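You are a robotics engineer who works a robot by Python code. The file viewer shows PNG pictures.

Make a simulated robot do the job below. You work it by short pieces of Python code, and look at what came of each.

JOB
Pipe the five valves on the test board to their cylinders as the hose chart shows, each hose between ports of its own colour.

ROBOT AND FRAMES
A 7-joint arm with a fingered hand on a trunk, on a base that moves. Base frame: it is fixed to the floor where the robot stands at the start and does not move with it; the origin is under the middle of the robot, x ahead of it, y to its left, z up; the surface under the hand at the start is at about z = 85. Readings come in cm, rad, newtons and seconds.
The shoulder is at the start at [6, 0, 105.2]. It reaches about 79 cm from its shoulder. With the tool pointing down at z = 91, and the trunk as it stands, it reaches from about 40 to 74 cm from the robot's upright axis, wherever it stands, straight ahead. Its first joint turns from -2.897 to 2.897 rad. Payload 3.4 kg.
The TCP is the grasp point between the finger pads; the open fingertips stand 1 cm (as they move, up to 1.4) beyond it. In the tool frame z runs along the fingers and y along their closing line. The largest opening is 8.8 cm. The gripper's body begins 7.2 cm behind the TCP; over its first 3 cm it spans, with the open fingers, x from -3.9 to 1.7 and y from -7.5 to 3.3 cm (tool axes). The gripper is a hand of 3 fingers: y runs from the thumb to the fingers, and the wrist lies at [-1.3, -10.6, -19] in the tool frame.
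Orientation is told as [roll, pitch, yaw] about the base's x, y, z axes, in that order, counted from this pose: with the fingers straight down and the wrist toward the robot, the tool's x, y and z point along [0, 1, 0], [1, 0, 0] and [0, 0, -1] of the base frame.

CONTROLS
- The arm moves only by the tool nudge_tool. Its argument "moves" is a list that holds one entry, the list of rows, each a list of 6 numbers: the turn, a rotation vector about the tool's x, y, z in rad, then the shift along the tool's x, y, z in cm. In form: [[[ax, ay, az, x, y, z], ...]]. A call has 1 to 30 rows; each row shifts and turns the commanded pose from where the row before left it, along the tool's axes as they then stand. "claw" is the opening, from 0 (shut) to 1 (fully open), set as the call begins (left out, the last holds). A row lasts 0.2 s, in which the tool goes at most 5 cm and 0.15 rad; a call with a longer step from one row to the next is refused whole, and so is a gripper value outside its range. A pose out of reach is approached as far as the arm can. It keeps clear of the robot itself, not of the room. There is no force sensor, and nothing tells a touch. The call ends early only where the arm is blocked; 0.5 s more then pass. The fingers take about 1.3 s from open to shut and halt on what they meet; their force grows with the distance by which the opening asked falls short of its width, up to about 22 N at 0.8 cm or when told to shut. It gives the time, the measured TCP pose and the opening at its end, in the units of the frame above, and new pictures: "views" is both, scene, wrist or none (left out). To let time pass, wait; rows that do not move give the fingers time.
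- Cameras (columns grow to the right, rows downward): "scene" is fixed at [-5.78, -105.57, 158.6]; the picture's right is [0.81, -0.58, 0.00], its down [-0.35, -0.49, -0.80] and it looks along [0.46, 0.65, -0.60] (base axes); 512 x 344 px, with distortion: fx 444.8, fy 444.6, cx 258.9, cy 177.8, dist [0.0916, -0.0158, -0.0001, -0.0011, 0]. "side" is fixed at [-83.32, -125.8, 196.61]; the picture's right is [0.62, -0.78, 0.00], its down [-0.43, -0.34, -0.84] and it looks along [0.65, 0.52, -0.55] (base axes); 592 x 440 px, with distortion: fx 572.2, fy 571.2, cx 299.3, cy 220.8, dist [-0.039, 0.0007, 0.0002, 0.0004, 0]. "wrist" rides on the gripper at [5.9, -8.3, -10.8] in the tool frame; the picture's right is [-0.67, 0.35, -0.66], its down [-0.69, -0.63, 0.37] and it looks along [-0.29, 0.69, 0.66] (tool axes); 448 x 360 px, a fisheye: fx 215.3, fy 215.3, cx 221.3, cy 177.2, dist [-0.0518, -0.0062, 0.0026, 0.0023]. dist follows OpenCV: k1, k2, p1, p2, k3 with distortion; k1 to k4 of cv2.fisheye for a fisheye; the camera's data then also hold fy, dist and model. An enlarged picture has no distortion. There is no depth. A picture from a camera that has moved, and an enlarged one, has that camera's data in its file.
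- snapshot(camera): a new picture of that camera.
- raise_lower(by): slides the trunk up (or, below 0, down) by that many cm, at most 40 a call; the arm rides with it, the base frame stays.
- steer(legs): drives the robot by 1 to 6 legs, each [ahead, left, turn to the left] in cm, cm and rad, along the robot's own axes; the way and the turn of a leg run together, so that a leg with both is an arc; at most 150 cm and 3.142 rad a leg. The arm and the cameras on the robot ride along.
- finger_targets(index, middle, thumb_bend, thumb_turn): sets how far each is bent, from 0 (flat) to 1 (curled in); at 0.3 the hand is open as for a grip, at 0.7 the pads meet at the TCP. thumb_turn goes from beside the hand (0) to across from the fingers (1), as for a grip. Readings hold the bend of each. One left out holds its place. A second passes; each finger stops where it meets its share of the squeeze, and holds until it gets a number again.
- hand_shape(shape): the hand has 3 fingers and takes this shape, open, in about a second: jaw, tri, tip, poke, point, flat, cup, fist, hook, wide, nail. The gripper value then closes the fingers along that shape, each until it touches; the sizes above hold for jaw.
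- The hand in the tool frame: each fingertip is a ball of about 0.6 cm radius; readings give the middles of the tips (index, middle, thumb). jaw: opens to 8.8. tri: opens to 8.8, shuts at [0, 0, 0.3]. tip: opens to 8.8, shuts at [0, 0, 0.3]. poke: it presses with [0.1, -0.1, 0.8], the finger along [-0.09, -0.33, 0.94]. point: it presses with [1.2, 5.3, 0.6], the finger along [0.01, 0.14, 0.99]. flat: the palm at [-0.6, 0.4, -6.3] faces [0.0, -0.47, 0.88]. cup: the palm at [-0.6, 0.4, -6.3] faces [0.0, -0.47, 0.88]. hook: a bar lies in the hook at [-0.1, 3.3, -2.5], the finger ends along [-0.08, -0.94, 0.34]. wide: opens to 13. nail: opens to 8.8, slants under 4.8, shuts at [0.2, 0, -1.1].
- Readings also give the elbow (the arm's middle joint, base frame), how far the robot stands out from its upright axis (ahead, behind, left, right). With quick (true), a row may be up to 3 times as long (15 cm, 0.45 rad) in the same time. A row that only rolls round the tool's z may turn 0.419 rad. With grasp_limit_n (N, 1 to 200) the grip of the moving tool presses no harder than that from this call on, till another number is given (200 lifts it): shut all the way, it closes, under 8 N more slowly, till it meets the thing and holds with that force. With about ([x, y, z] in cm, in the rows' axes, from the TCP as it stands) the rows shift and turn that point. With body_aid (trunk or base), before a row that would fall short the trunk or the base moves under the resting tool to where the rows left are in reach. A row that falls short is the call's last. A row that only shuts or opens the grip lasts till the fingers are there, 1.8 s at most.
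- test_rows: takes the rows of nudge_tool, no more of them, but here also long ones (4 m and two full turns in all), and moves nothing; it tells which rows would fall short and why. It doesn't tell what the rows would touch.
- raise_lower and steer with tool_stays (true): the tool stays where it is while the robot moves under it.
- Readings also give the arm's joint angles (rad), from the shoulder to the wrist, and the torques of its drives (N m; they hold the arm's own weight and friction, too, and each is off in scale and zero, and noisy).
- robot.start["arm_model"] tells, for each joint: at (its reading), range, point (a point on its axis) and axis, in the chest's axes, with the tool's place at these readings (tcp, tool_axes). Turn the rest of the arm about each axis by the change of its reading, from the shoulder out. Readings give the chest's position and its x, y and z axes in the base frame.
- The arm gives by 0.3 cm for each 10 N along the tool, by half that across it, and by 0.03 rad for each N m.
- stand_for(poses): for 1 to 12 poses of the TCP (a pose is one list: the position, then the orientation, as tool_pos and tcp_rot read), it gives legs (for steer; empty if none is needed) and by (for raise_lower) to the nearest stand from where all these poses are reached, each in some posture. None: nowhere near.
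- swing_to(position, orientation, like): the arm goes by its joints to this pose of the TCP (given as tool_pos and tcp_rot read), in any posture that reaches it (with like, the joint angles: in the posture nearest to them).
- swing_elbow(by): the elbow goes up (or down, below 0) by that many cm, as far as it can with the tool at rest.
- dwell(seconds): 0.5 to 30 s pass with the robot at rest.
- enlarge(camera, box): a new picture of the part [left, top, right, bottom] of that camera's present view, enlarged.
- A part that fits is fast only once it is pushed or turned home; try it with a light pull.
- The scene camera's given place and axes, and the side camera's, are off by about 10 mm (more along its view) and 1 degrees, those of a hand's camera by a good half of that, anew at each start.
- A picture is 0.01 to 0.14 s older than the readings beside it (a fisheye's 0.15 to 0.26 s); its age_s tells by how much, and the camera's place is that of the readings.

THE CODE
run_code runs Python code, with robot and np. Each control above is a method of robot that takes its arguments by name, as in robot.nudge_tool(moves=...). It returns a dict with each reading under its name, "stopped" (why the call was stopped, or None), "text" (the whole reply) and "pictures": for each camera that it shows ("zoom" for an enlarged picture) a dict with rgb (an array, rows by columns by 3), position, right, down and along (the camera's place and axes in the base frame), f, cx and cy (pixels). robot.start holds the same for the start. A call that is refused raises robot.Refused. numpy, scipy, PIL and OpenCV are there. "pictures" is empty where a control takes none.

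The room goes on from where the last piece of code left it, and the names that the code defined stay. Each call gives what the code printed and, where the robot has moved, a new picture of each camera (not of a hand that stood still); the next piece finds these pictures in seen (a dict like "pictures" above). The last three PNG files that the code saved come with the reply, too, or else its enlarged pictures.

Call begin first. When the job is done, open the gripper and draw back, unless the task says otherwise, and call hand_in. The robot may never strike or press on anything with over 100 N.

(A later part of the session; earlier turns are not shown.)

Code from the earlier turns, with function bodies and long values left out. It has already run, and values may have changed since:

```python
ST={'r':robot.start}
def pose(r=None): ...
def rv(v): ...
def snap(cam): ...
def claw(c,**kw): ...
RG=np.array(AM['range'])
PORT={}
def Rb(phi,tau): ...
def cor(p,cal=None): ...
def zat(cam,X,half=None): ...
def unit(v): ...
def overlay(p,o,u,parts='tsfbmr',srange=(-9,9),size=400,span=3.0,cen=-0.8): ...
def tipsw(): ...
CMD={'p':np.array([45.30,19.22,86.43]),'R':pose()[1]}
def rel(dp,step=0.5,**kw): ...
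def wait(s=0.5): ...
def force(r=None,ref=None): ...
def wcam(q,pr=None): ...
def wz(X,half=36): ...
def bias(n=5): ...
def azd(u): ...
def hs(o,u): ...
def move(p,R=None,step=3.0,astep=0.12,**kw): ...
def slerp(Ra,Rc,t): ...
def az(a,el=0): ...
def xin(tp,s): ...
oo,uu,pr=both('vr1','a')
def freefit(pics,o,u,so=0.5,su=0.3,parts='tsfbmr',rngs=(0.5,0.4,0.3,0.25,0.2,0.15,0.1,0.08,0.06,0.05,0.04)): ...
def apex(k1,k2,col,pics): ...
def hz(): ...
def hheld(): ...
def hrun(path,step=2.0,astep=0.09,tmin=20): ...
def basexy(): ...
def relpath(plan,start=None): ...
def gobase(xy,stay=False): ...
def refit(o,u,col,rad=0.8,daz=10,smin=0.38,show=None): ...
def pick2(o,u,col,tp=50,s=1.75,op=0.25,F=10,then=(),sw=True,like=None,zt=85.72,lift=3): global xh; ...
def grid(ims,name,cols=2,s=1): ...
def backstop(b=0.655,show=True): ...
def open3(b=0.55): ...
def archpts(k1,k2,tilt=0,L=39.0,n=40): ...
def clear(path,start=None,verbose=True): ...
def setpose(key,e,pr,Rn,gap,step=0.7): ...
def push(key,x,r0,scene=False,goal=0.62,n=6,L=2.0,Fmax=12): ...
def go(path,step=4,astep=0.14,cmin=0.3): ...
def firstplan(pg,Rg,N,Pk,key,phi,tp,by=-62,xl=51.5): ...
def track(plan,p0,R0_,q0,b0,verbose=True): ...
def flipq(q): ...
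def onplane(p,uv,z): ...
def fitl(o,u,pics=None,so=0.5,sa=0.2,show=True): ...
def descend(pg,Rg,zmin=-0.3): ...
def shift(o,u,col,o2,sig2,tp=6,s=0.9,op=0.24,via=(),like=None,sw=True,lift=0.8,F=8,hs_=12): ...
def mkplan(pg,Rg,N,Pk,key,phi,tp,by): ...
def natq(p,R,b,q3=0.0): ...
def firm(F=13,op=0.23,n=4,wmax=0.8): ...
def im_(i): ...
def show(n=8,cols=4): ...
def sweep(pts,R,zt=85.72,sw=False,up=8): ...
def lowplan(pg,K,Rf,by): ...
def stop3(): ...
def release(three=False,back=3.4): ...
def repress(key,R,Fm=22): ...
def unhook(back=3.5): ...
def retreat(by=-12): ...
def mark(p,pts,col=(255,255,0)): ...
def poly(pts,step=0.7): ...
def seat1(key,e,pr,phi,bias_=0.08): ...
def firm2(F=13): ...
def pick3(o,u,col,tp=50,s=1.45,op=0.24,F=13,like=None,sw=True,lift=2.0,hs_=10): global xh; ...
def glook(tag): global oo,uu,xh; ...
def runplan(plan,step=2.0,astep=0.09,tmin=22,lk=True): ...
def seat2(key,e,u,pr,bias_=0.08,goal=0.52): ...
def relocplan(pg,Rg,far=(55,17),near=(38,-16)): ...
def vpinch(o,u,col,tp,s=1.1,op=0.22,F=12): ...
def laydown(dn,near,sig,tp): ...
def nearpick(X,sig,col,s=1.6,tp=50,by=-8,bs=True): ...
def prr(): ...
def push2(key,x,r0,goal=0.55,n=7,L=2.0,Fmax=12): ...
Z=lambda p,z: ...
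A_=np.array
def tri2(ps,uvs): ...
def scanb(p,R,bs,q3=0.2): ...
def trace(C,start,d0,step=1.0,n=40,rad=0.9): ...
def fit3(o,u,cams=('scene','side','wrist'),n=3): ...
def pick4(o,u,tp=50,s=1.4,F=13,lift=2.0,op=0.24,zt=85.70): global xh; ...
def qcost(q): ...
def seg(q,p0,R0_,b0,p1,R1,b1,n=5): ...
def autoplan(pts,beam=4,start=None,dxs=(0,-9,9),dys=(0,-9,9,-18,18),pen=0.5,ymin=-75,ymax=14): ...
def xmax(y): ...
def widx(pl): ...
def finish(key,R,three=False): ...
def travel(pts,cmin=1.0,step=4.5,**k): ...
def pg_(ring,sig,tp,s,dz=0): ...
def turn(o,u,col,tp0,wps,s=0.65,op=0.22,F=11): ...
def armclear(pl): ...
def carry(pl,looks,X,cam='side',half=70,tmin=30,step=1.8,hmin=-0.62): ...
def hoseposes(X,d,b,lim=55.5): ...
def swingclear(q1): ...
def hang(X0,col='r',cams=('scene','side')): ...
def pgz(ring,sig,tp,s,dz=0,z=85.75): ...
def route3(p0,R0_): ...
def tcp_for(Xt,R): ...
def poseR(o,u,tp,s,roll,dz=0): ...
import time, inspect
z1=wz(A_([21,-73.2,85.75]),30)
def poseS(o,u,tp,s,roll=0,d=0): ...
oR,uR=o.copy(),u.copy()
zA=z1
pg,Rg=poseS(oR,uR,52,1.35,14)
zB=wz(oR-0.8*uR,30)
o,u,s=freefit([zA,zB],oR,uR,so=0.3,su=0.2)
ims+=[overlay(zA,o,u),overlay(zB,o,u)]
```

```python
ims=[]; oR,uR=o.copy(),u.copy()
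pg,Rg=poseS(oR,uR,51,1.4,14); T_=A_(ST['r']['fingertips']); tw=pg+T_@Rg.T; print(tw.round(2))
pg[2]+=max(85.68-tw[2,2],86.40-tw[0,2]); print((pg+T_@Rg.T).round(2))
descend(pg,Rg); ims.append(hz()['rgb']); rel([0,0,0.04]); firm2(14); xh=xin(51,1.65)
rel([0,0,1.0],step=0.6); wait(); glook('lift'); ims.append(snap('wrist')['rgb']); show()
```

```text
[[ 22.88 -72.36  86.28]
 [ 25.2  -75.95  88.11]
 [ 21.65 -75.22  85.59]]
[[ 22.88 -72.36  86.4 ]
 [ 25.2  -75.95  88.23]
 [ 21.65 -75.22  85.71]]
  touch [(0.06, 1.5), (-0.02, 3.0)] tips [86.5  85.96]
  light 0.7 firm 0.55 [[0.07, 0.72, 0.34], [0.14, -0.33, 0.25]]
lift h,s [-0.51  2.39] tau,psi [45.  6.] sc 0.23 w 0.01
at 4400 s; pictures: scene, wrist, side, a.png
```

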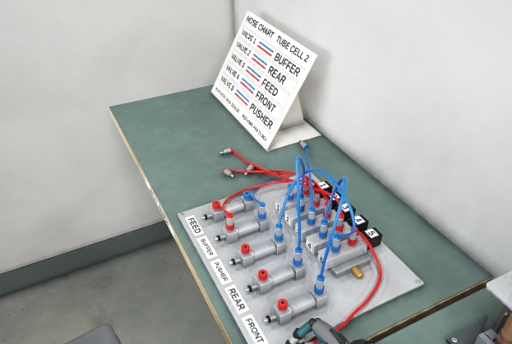

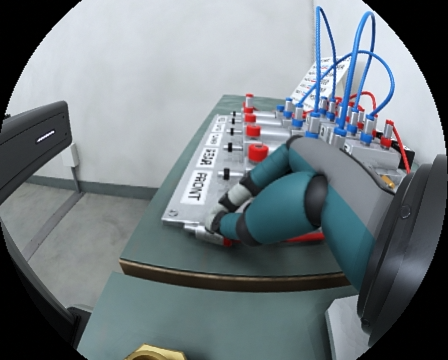

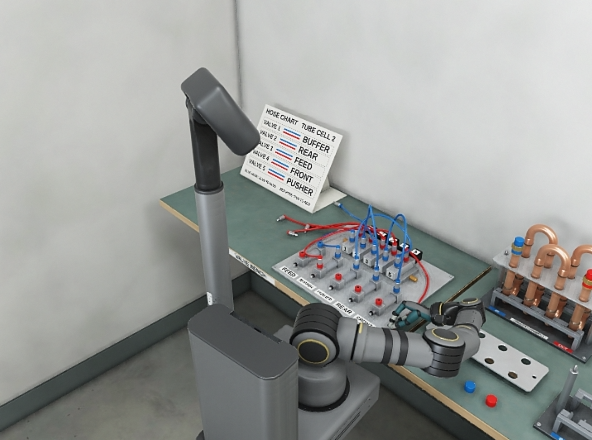

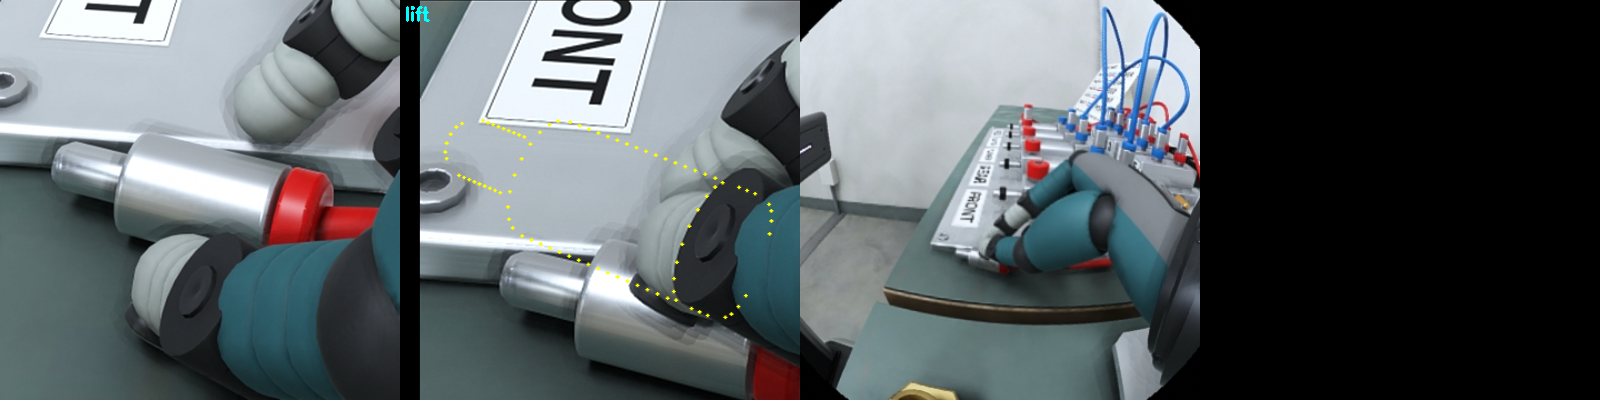

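```python
ims=[]; claw(0.27); wait()
zC=wz(oR-0.8*uR,34); o,u,s=freefit([zC],oR,uR,so=0.3,su=0.1,parts='tsfb'); print(o,u,azd(u),s); ims.append(overlay(zC,o,u))
T_=A_(ST['r']['fingertips']); print(T_, tipsw())
print(bias(3)); show()
```

```text
[ 20.98 -72.92  85.86] [-0.93  0.37 -0.01] 158.30415399877134 0.5302074559945561
[[ 0.    1.84  0.43]
 [-0.73 -0.29 -3.92]
 [-0.04 -1.82  0.27]] [[ 22.93 -72.    87.85]
 [ 25.25 -75.92  89.67]
 [ 21.62 -75.33  87.05]]
[-0.03  0.1  -0.02]
at 4402 s; pictures: scene, wrist, side, a.png
```

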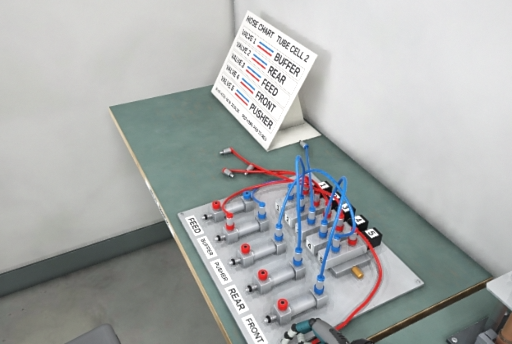

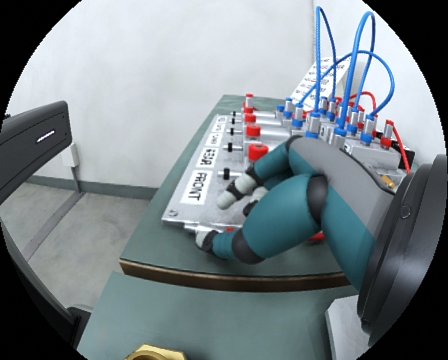

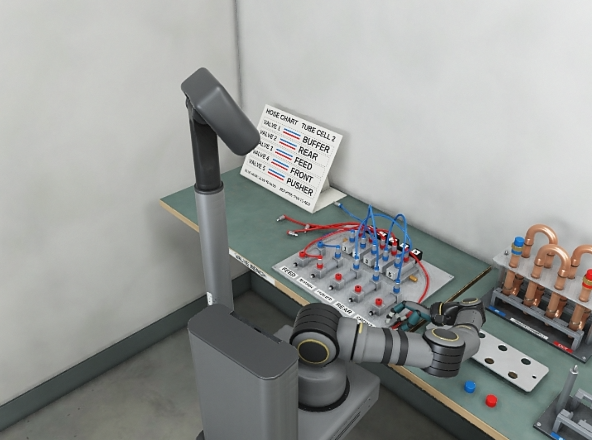

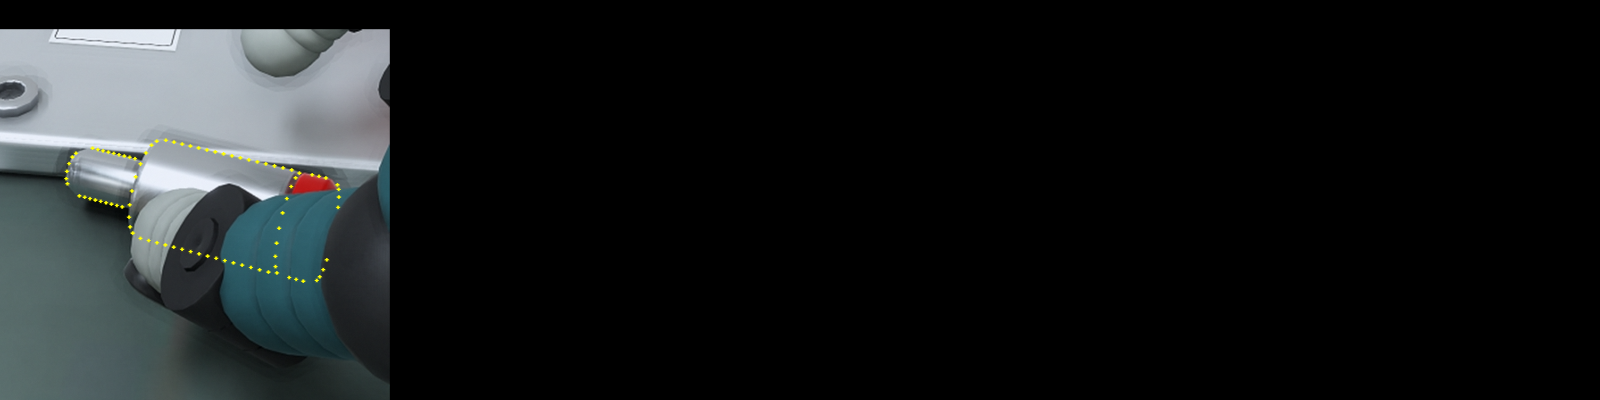

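```python
ims=[]
rel([0,0,-0.9],step=0.5); rel([0,0,-0.36],step=0.2); print(tipsw()[[0,2]])
rel([-0.15,-1.35,0],step=0.2); wait(); ims.append(hz()['rgb']); print(tipsw()[[0,2]])
# un-roll about the thumb tip so the index comes down behind the plug
th=CMD['p']+CMD['R']@A_(ST['r']['fingertips'])[2]; Rr=rv(unit(A_([-0.92,0.39,0]))*np.radians(10))
R2=Rr@CMD['R']; p2=th+Rr@(CMD['p']-th); tw=p2+A_(ST['r']['fingertips'])@R2.T; print('after unroll',tw.round(2))
show()
```

```text
[[ 22.82 -72.09  86.64]
 [ 21.51 -75.42  85.84]]
[[ 22.63 -73.34  86.49]
 [ 21.26 -76.77  85.68]]
after unroll [[ 22.8  -73.39  86.  ]
 [ 25.26 -76.98  88.26]
 [ 21.41 -76.9   85.84]]
at 4406 s; pictures: scene, wrist, side, a.png
```

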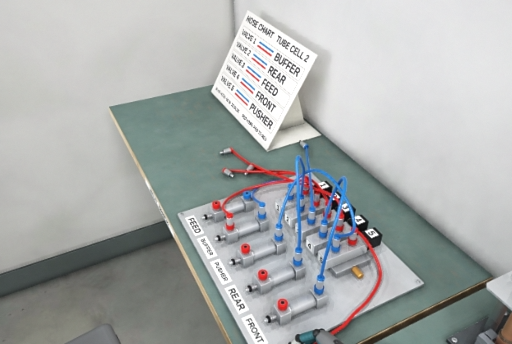

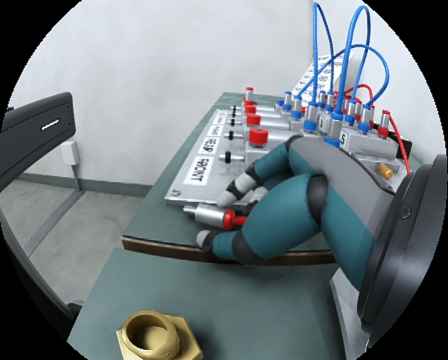

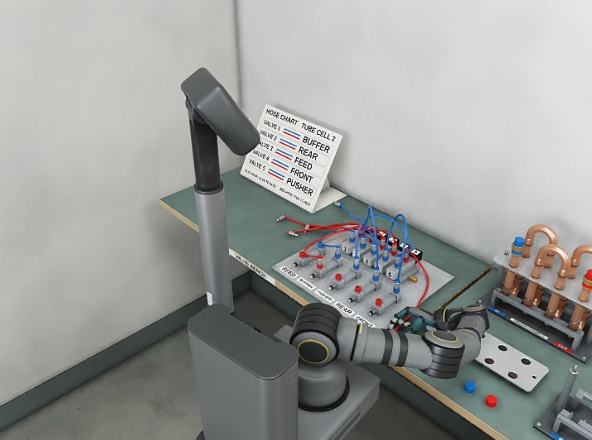

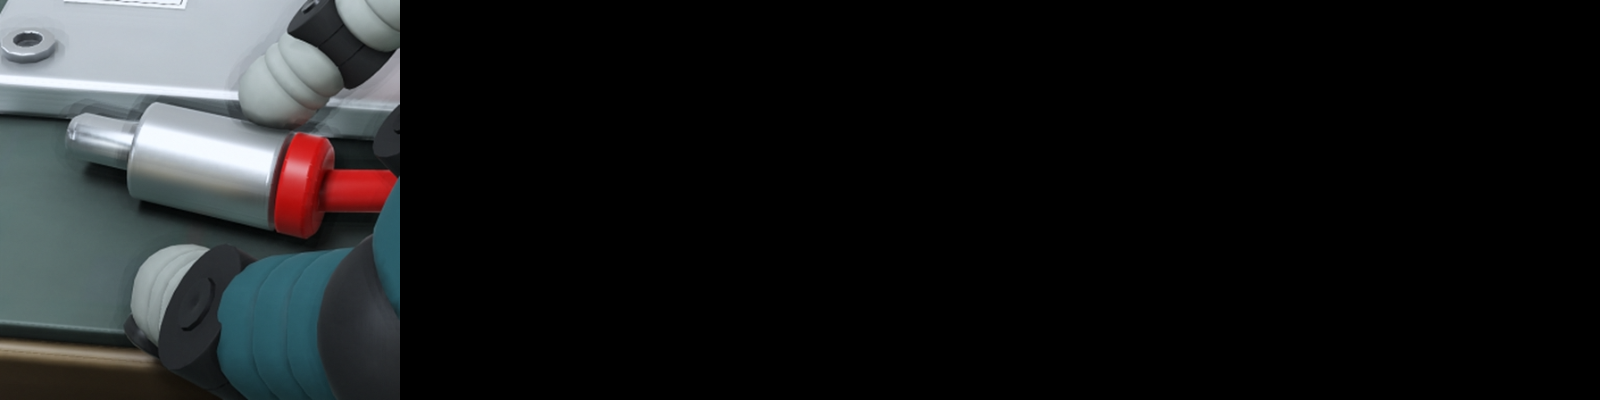

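```python
ims=[]
th=CMD['p']+CMD['R']@A_(ST['r']['fingertips'])[2]; Rr=rv(unit(A_([-0.92,0.39,0]))*np.radians(11.5))
R2=Rr@CMD['R']; p2=th+Rr@(CMD['p']-th)+[-0.15,-0.35,0]
r0=ST['r']; r=move(p2,R2,step=0.15,astep=0.04); wait(); print(tipsw()[[0,2]],force(r,r0))
xh=xin(51,1.7); glook('lying'); p,R=pose(); print(p+R@oo,R@uu,azd(R@uu)); ims.append(snap('wrist')['rgb']); show()
```

```text
[[ 22.69 -73.66  85.99]
 [ 21.29 -77.16  85.91]] [ 0.02 -0.08 -1.12]
lying h,s [0.1  1.55] tau,psi [49.  4.] sc 0.33 w 2.35
[ 20.89 -74.68  86.26] [-0.88  0.47 -0.02] 152.09203035684433
at 4408 s; pictures: scene, wrist, side, a.png
```

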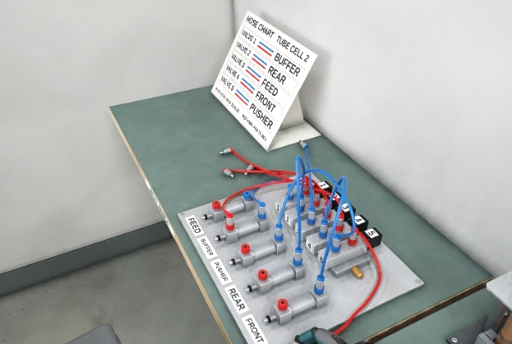

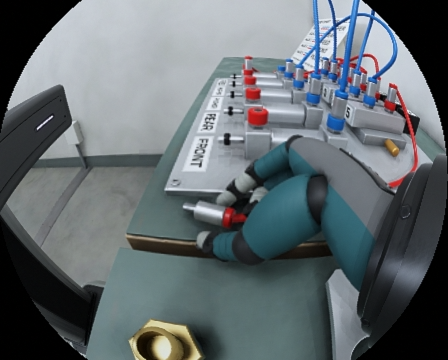

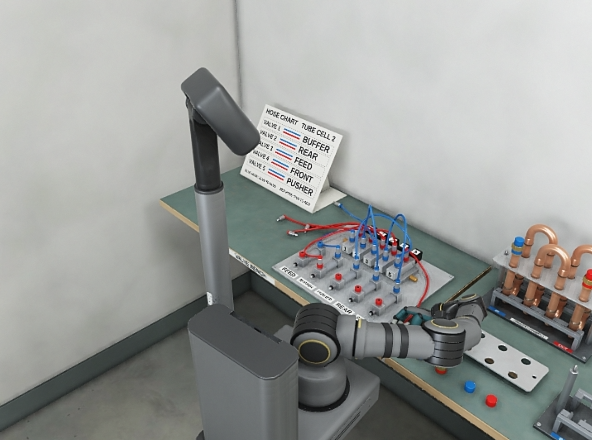

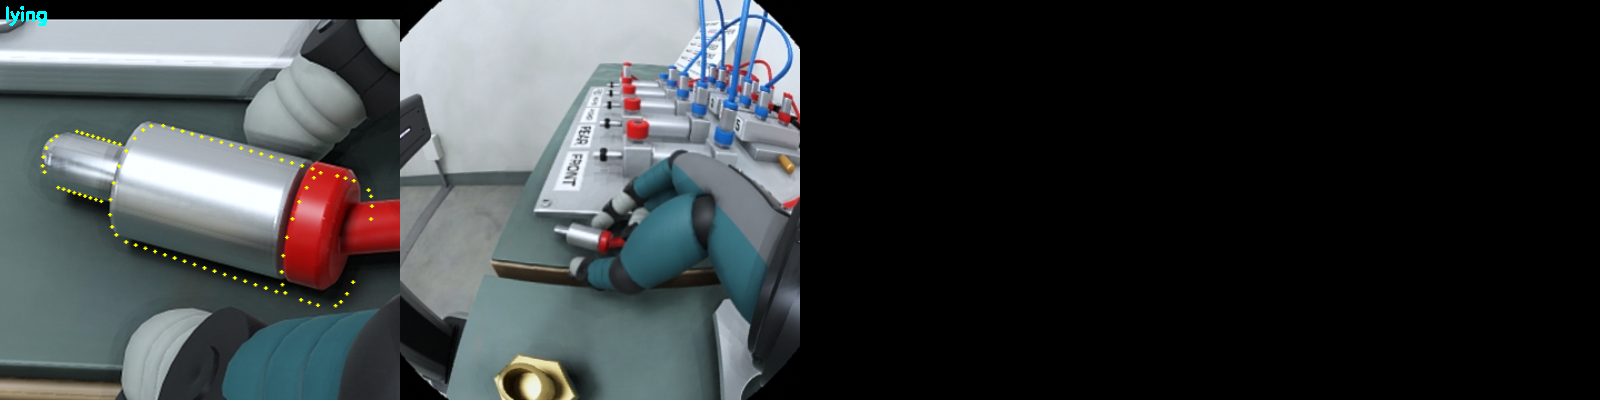

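```python
ims=[]
zD=wz(A_([21.8,-74.7,85.8]),36); best=None
for o0 in (A_([21,-74.3,85.8]),A_([21,-74.0,85.75]),A_([21,-74.5,85.9])):
    r_=freefit([zD],o0,az(155),so=0.25,su=0.1,parts='tsfbmr')
    if best is None or r_[2]>best[2]: best=r_
o,u,s=best; print(o,u,azd(u),s); ims.append(overlay(zD,o,u))
p,R=pose(); print('in tool',R.T@(o-p),R.T@u,hs(R.T@(o-p),R.T@u)); show()
```

```text
[ 20.68 -74.29  85.78] [-0.9   0.43 -0.04] 154.6071066172391 0.7383333851239869
in tool [0.96 0.44 1.69] [0.65 0.02 0.76] (np.float64(-0.3596711219458737), np.float64(1.9136811544468557))
at 4408 s; pictures: a.png
```

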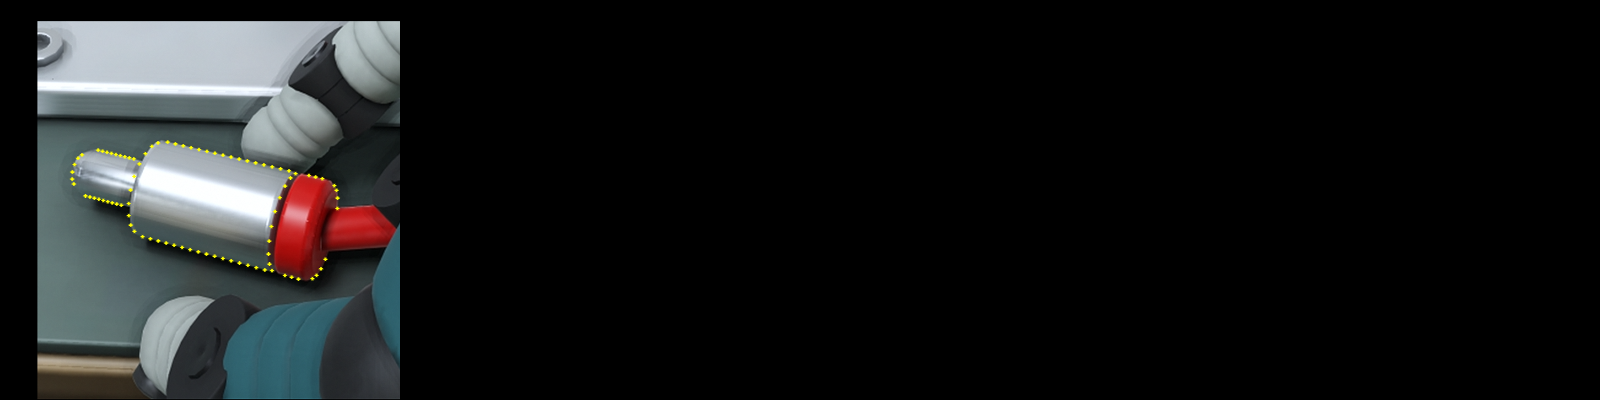

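```python
ims=[]
yh=unit(np.r_[CMD['R'][:2,1],0]); r0=ST['r']; rel(0.3*az(azd(u))+0.25*yh,step=0.15); r0=ST['r']
for k in range(6):
    r=rel([0,0,-0.07]); f=force(ST['r'],r0); print(tipsw()[[0,2],2],f.round(1))
    if f[2]>2.5 or tipsw()[[0,2],2].mean()<85.72: break
rel([0,0,0.04]); firm2(14); xh=xin(50,1.6)
rel([0,0,1.0],step=0.6); wait(); glook('lift'); ims.append(snap('wrist')['rgb']); show()
```

```text
[85.81 85.73] [ 0.1 -0.2  0.7]
[85.72 85.64] [ 0.4 -0.1  0.8]
  light 0.77 firm 0.54 [[0.06, 0.49, 0.4], [0.02, -1.46, 0.2]]
lift h,s [0.57 1.87] tau,psi [62. -0.] sc 0.31 w 0.54
at 4415 s; pictures: scene, wrist, side, a.png
```

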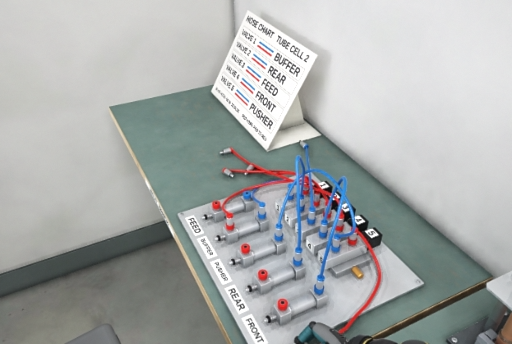

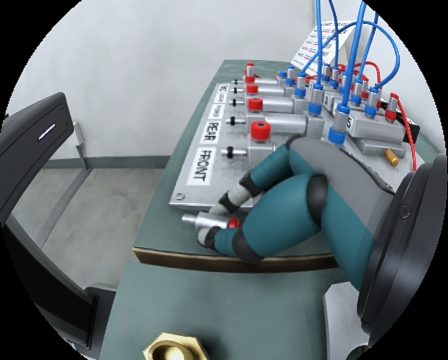

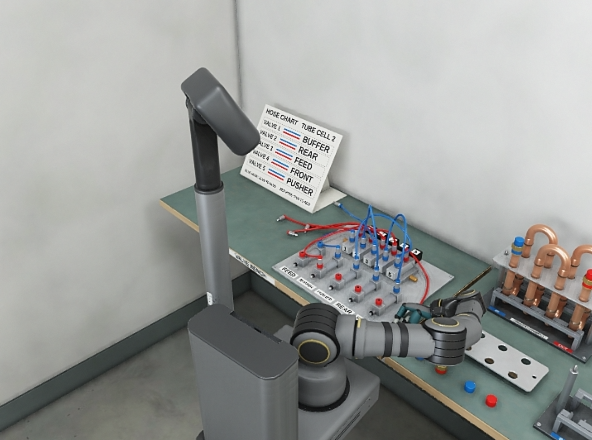

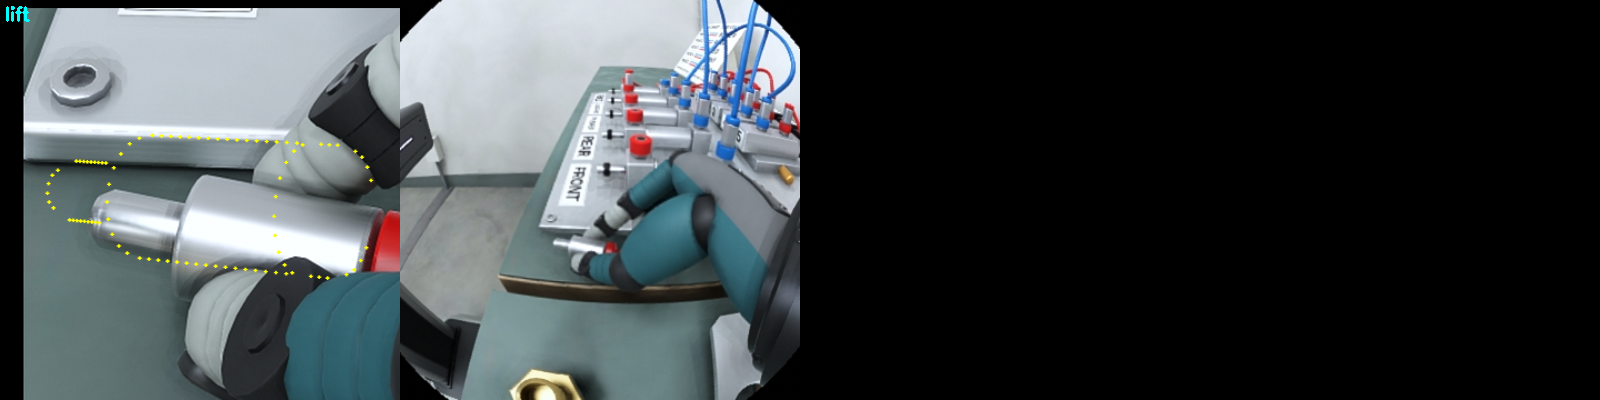

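```python
ims=[]
p,R=pose(); q_=wcam(hz()); best=None
for s_ in (1.3,1.6):
    for h_ in (-0.1,-0.4):
        t=np.radians(52); uo=A_([np.cos(t),0,np.sin(t)]); oo_=s_*uo+h_*A_([np.sin(t),0,-np.cos(t)])+[0,-0.48,0]
        r_=freefit([q_],p+R@oo_,R@uo,so=0.25,su=0.1,parts='tsfbm')
        print(R.T@(r_[0]-p),R.T@r_[1],r_[2])
        if best is None or r_[2]>best[2]: best=r_
o,u,s=best; ims.append(overlay(q_,o,u)); print(hs(R.T@(o-p),R.T@u)); print(ST['r']['fingertips']); show()
```

```text
[ 0.65 -0.48  1.2 ] [ 0.7  -0.1   0.71] 0.47552477287191147
[ 0.64 -0.46  1.22] [ 0.7  -0.11  0.71] 0.4751793989757222
[ 0.64 -0.47  1.22] [ 0.7  -0.11  0.71] 0.46991911860419433
[ 0.64 -0.45  1.24] [ 0.7  -0.11  0.7 ] 0.4687073510717438
(np.float64(-0.37332986805403223), np.float64(1.3110975185478642))
[[0.06, 0.49, 0.4], [-0.68, -0.19, -4.86], [0.02, -1.46, 0.2]]
at 4415 s; pictures: a.png
```

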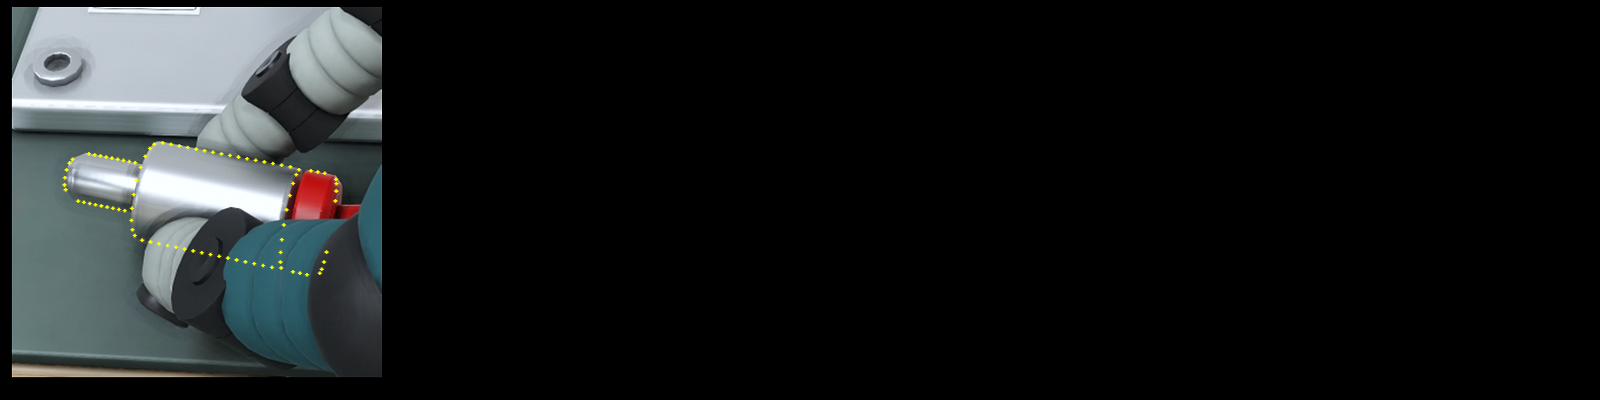

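```python
ims=[]
c=o-1.3*u; yedge=-72.5-0.125*(c[0]-22.6); print('grip pt',c,'from edge',yedge-c[1])
dy=(yedge-2.05)-c[1]; rel([0.5,dy-0.06,0],step=0.3); r0=ST['r']; o=o+[0.5,dy-0.06,0]
dz=c[2]-85.8; rel([0,0,-(dz-0.3)],step=0.4)
for k in range(4):
    rel([0,0,-0.1]); f=force(ST['r'],r0); print(tipsw()[[0,2],2],f.round(1))
    if f[2]>2.5 or tipsw()[[0,2],2].min()<85.85: break
claw(0.23); wait(); o[2]=85.8; u=az(azd(u))
zD=wz(o-0.8*u,36); o,u,s=freefit([zD],o,u,so=0.25,su=0.1,parts='tsfbmr'); print(o,u,azd(u),s); ims.append(overlay(zD,o,u))
p,R=pose(); print('in tool',R.T@(o-p),R.T@u,hs(R.T@(o-p),R.T@u),tipsw()[[0,2]],ST['r']['fingertips']); ims.append(snap('wrist')['rgb']); show()
```

```text
grip pt [ 21.77 -75.34  86.92] from edge 2.9468868725158046
[86.35 86.36] [ 0.4 -0.2  0.9]
[86.19 86.2 ] [0.3 0.2 0.4]
[85.99 86.  ] [0.4 0.1 0.4]
[85.98 85.99] [ 0.4 -0.1  0.9]
[ 21.1  -74.24  85.7 ] [-0.93  0.37 -0.04] 158.13570182344736 0.5194342724922506
in tool [ 0.44 -0.41  1.24] [ 0.65 -0.04  0.76] (np.float64(-0.4653580698318255), np.float64(1.230021604885595)) [[ 22.78 -73.    86.09]
 [ 21.51 -75.82  85.92]] [[-0.04, 1.41, 0.27], [-0.7, -0.32, -3.98], [-0.04, -1.68, 0.3]]
at 4422 s; pictures: scene, wrist, side, a.png
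```

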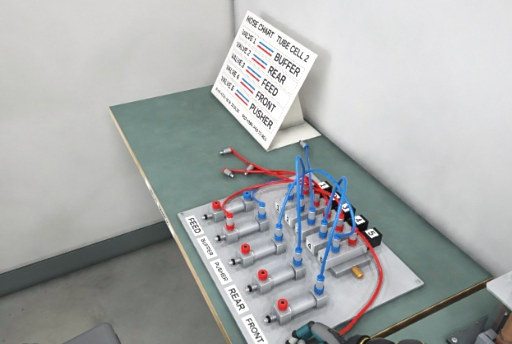

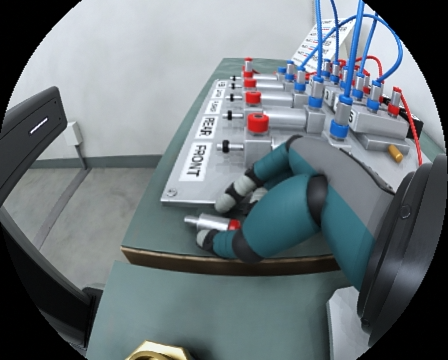

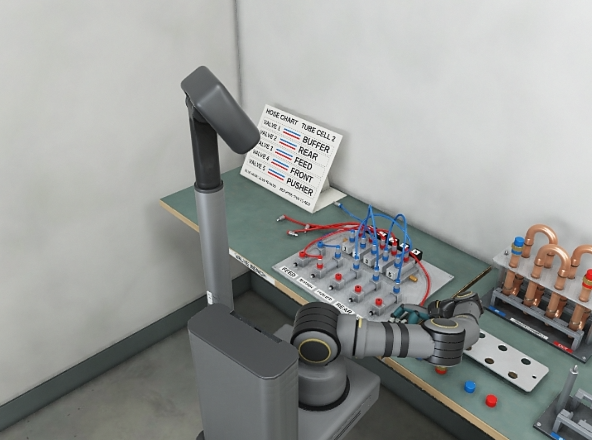

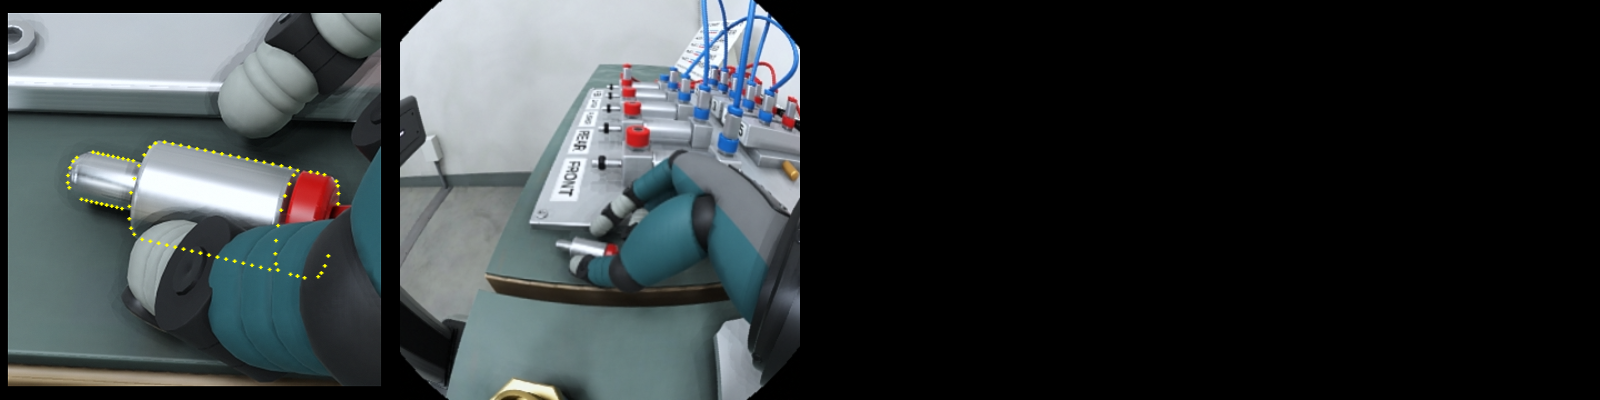

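```python
ims=[]
yh=unit(np.r_[CMD['R'][:2,1],0]); rel(-0.36*az(azd(u))-0.33*yh,step=0.15); r0=ST['r']
for k in range(6):
    r=rel([0,0,-0.07]); f=force(ST['r'],r0); print(tipsw()[[0,2],2],f.round(1))
    if f[2]>2.5 or tipsw()[[0,2],2].mean()<85.76: break
ims.append(hz()['rgb']); firm2(14); xh=xin(50,1.35)
rel([0,0,1.0],step=0.6); wait(); glook('lift'); ims.append(snap('wrist')['rgb']); show()
```

```text
[86.   85.85] [0.7 2.1 0. ]
[85.96 85.81] [1.8 1.4 2.6]
  light 0.31 firm 0.35 [[0.01, 0.89, 0.4], [0.05, -1.22, 0.27]]
lift h,s [-0.27  1.61] tau,psi [50.  1.] sc 0.34 w 0.37
at 4430 s; pictures: scene, wrist, side, a.png
```

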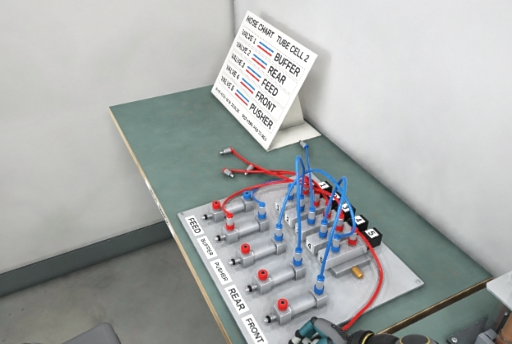

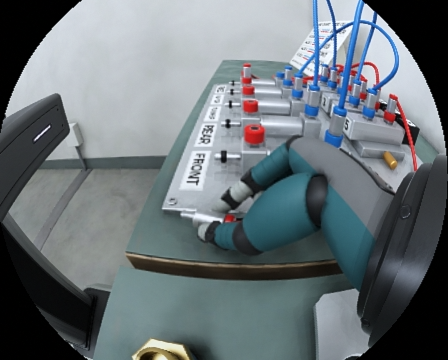

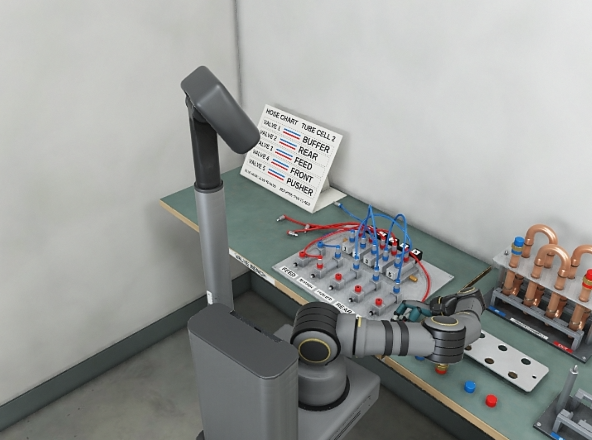

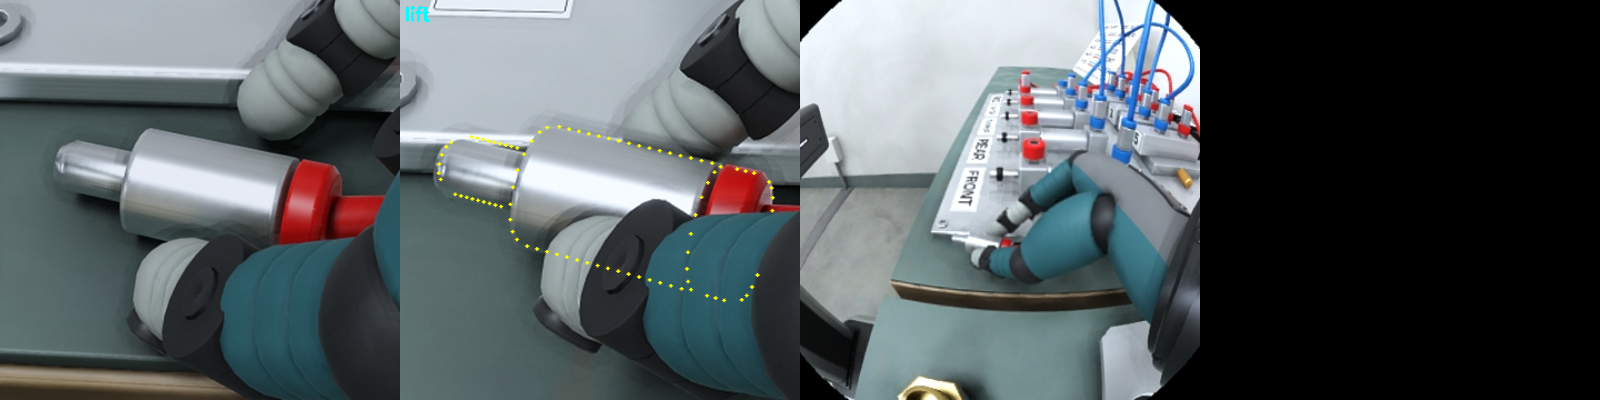

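```python
print(PORT['vr5'],PORT['cb5'],PORT['vb4'],PORT['vb5'])
p0,R0_=CMD['p'].copy(),CMD['R'].copy()
Rm=slerp(R0_,Rb(-25,50),0.5)
for phi in (-25,-40):
    pts=[(p0+[0.5,-0.5,4],R0_),(A_([24,-76,96.]),Rm),(A_([24,-75.5,99.]),Rb(-25,50)),(A_([24,-67,99.]),Rb(-25,50)),(A_([25.5,-58,98.5]),Rb(phi,50)),(A_([28.5,-51.5,98.]),Rb(phi,50)),(A_([28.5,-51.5,92.5]),Rb(phi,50))]
    clear(pts); pl=autoplan(pts)
    if pl: armclear(pl)
```

```text
[ 47.67 -63.41  91.82] [ 34.49 -68.    90.46] [ 44.15 -58.27  91.82] [ 43.51 -62.82  91.82]
clear [(0, 6.4, 'knk', 'B4'), (1, 7.0, 'knk', 'B4'), (2, 9.5, 'idx', 'B4'), (3, 9.5, 'tips', 'B4'), (4, 8.1, 'tips', 'B2'), (5, 6.9, 'idx', 'V1'), (6, 2.7, 'idx', 'V1')]
plan cost 8.1 q [ 1.5   1.49  1.38  1.61 -0.96  0.56 -1.63] [0, 1, (-27.6, -56.4), 3, (-27.6, -38.4), 5, 6, (-27.6, -29.4), 8, 9]
forearm clear (10.2, 0)
clear [(0, 6.4, 'knk', 'B4'), (1, 7.0, 'knk', 'B4'), (2, 9.5, 'idx', 'B4'), (3, 9.5, 'tips', 'B4'), (4, 8.1, 'tips', 'B2'), (5, 6.9, 'idx', 'V1'), (6, 2.5, 'idx', 'V1')]
plan cost 8.3 q [ 2.18  1.45  1.39  2.03 -0.99  0.54 -1.66] [0, 1, (-27.6, -56.4), 3, (-18.6, -38.4), 5, (-9.6, -20.4), 7, 8, 9]
forearm clear (10.2, 0)
at 4430 s; pictures: none, as the robot has not moved
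```

```python
print([j['range'] for j in robot.start['arm_model']['joints']] if 'joints' in robot.start['arm_model'] else robot.start['arm_model'].keys())
PL={}
for phi in (0,-10,-18):
    pts=[(p0+[0.5,-0.5,4],R0_),(A_([24,-76,96.]),Rm),(A_([24,-75.5,99.]),Rb(-25,50)),(A_([24,-67,99.]),Rb(-18,50)),(A_([25.5,-58,98.5]),Rb(phi,50)),(A_([28.5,-51.5,98.]),Rb(phi,50)),(A_([28.5,-51.5,92.5]),Rb(phi,50))]
    PL[phi]=autoplan(pts,pen=1.0)
```

```text
dict_keys(['at', 'range', 'point', 'axis', 'slides', 'tcp', 'tool_axes'])
plan cost 8.4 q [ 0.87  1.5   1.38  1.42 -0.96  0.57 -1.61] [0, 1, (-27.6, -56.4), 3, (-36.0, -56.4), 5, 6, 7, 8]
plan cost 8.4 q [ 1.02  1.48  1.36  1.44 -0.96  0.54 -1.57] [0, 1, (-27.6, -56.4), 3, (-36.0, -47.4), 5, 6, 7, 8]
plan cost 8.8 q [ 1.13  1.52  1.39  1.35 -0.96  0.58 -1.61] [0, 1, (-27.6, -56.4), 3, 4, (-36.0, -38.4), 6, 7, 8]
at 4430 s; pictures: none, as the robot has not moved
```

```python
ims=[]; pl=PL[-10]
okc=carry(pl[:4],(0,1,3),[32,-68,94],cam='scene',half=70); print(okc); show()
```

```text
w0 h,s [-0.31  1.64] tau,psi [49. -1.] sc 0.51 w 0.37
w1 h,s [-0.31  1.63] tau,psi [48. -1.] sc 0.50 w 0.37
base [-27.83, -56.45, -0.015] None
w3 h,s [-0.28  1.63] tau,psi [47. -0.] sc 0.48 w 0.41
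True
at 4441 s; pictures: scene, wrist, side, a.png
```

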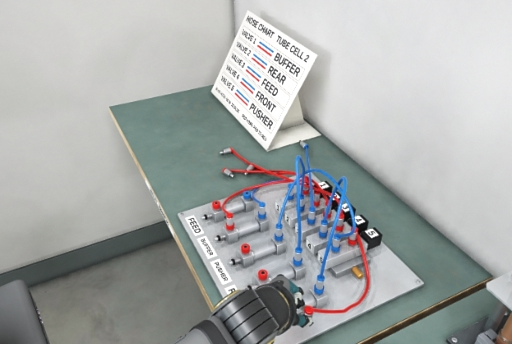

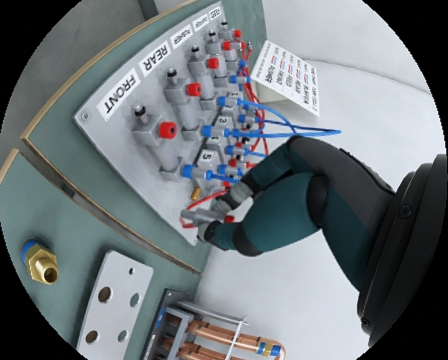

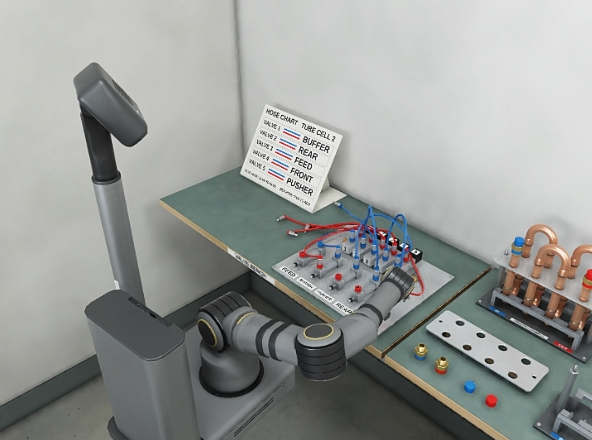

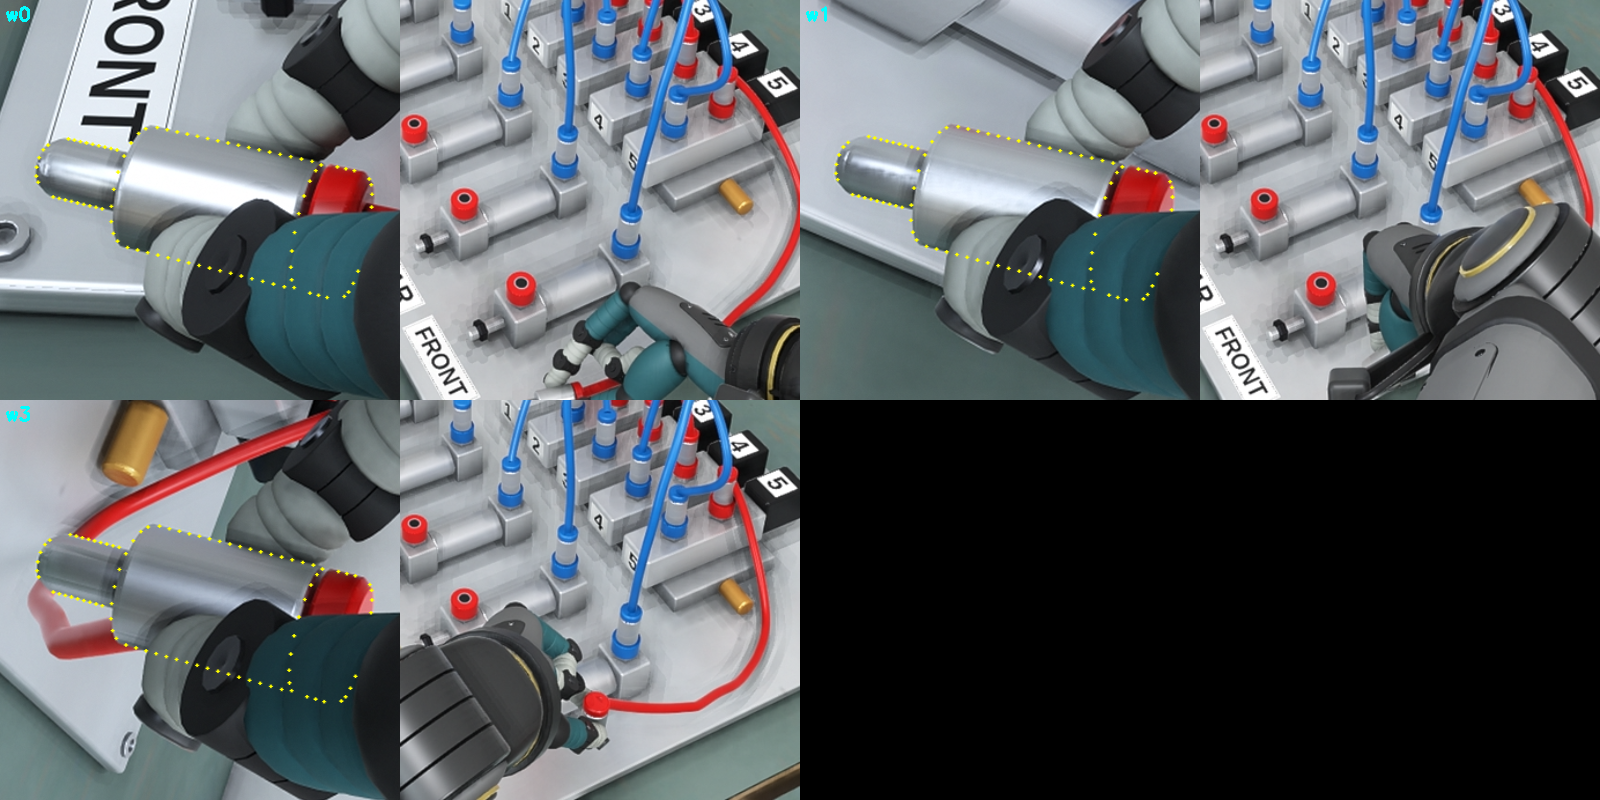

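```python
ims=[]
X=A_([36,-71,93.]); a_=zat('scene',X,60); b_=zat('side',X,45); c_=cor(snap('wrist')); ims+=[a_,b_,c_['rgb'],wz(A_([36,-72,89.]),60)]; show()
```

```text
at 4441 s; pictures: a.png
```

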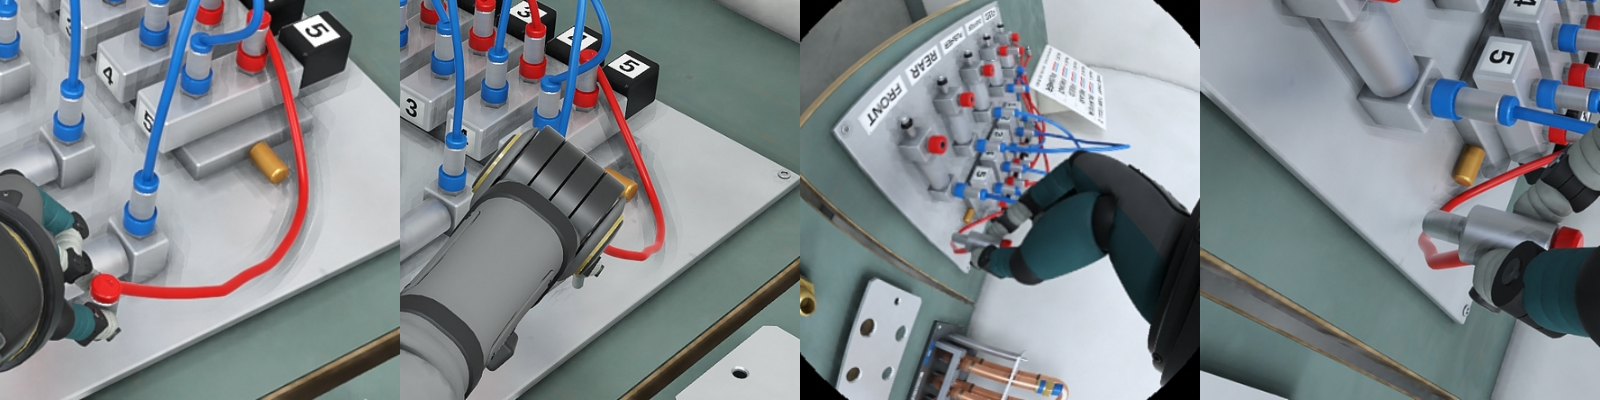

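```python
ims=[]
pts=[(A_([23,-74,106.]),Rb(-15,70)),(A_([22.5,-72,111.5]),Rb(-12,75)),(A_([23,-64,111.]),Rb(-22,72)),(A_([25,-57,106.]),Rb(-30,62)),(A_([28,-52,99.]),Rb(-30,50)),(A_([28.5,-51.5,92.5]),Rb(-28,47))]
clear(pts); pl=autoplan(pts,pen=1.0); armclear(pl)
```

```text
clear [(0, 11.4, 'idx', 'B4'), (1, 13.8, 'tips', 'B4'), (2, 12.8, 'tips', 'B2'), (3, 9.3, 'tips', 'B2'), (4, 8.0, 'idx', 'V1'), (5, 2.6, 'idx', 'V1')]
plan cost 8.5 q [ 0.02  0.74  0.64  1.9  -2.42  0.53  1.22] [0, (-36.0, -74.4), 2, 3, 4, (-27.0, -74.4), 6, 7]
forearm clear (17.9, 7)
at 4441 s; pictures: none, as the robot has not moved
```

```python
print(RG.round(2).tolist()); print(ST['r']['joint angles'],ST['r'].keys())
def qlist(pl):
    q=np.array(ST['r']['joint angles']); b=basexy(); p,R=CMD['p'],CMD['R']
    for s_ in pl:
        b1,p1,R1=(np.array(s_[1],float),p,R) if s_[0] is None else (b,np.array(s_[0],float),s_[1])
        q,e,c=seg(q,p,R,b,p1,R1,b1); b,p,R=b1,p1,R1; print(b.round(0),p.round(0),q.round(2),round(float(e),3),round(float(c),1))
qlist(pl)
pl2=autoplan(pts,pen=1.0,ymin=-57); qlist(pl2)
```

```text
[[-2.86, 2.86], [-1.47, 2.06], [-2.57, 2.57], [0.03, 2.57], [-2.86, 2.86], [-2.01, 2.01], [-3.0, 3.0]]
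[1.689, 1.29, 1.494, 1.89, -0.902, 0.553, -1.485] dict_keys(['stopped', 'text', 'time_s', 'tool_pos', 'tcp_rot', 'width', 'shape', 'bend', 'fingertips', 'joint angles', 'joint torques', 'elbow', 'trunk travel left (down, up)', 'robot x, y, heading', 'stands out', 'chest position', 'chest axes', 'pictures'])
[-28. -56.] [ 23. -74. 106.] [ 1.47  1.21  1.62  1.48 -0.65  1.19 -1.49] 0.0 0.8
[-36. -74.] [ 23. -74. 106.] [ 1.01  1.09  1.5   1.45 -0.71  0.93 -1.14] 0.0 0.8
[-36. -74.] [ 22. -72. 112.] [ 0.88  1.05  1.54  1.24 -0.63  1.16 -1.13] 0.0 0.7
[-36. -74.] [ 23. -64. 111.] [ 0.78  0.9   1.45  1.42 -0.71  0.88 -0.78] 0.0 0.7
[-36. -74.] [ 25. -57. 106.] [ 0.47  0.74  1.1   1.54 -0.98  0.53 -0.3 ] 0.0 0.6
[-27. -74.] [ 25. -57. 106.] [ 0.74  0.41  1.27  1.96 -0.89  0.35 -0.15] 0.0 1.3
[-27. -74.] [ 28. -52.  99.] [-0.02  0.5   0.59  1.91 -2.01  0.35  0.99] 0.0 2.5
[-27. -74.] [ 28. -52.  92.] [ 0.02  0.74  0.64  1.9  -2.42  0.53  1.22] 0.0 0.7
plan cost 8.5 q [ 1.22  1.49  1.35  1.29 -0.91  0.52 -1.64] [0, 1, 2, (-36.0, -47.4), 4, (-36.0, -29.4), 6, 7]
[-28. -56.] [ 23. -74. 106.] [ 1.47  1.21  1.62  1.48 -0.65  1.19 -1.49] 0.0 0.8
[-28. -56.] [ 22. -72. 112.] [ 1.36  1.12  1.67  1.32 -0.57  1.39 -1.44] 0.0 0.8
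[-28. -56.] [ 23. -64. 111.] [ 1.45  0.99  1.71  1.68 -0.59  1.02 -1.12] 0.0 0.9
[-36. -47.] [ 23. -64. 111.] [ 1.05  1.14  1.52  0.96 -0.64  1.31 -1.39] 0.0 0.8
[-36. -47.] [ 25. -57. 106.] [ 1.17  1.04  1.44  1.5  -0.79  0.73 -1.08] 0.0 0.7
[-36. -29.] [ 25. -57. 106.] [ 1.1   1.28  1.48  0.83 -0.72  1.14 -1.59] 0.0 0.7
[-36. -29.] [ 28. -52.  99.] [ 1.22  1.35  1.4   1.28 -0.86  0.64 -1.52] 0.0 0.7
[-36. -29.] [ 28. -52.  92.] [ 1.22  1.5   1.35  1.29 -0.92  0.52 -1.65] 0.0 0.6
at 4441 s; pictures: none, as the robot has not moved
```

```python
ims=[]; pl=pl2
okc=carry(pl[:5],(1,2,4),[36,-64,98],cam='scene',half=70); print(okc); show()
```

```text
w1 h,s [-0.26  1.58] tau,psi [45. -0.] sc 0.44 w 0.36
w2 h,s [-0.48  1.7 ] tau,psi [46. -1.] sc 0.45 w 0.28
base [-35.82, -47.51, -0.016] None
w4 h,s [-0.49  1.67] tau,psi [47. -2.] sc 0.39 w 0.31
True
at 4452 s; pictures: scene, wrist, side, a.png
```

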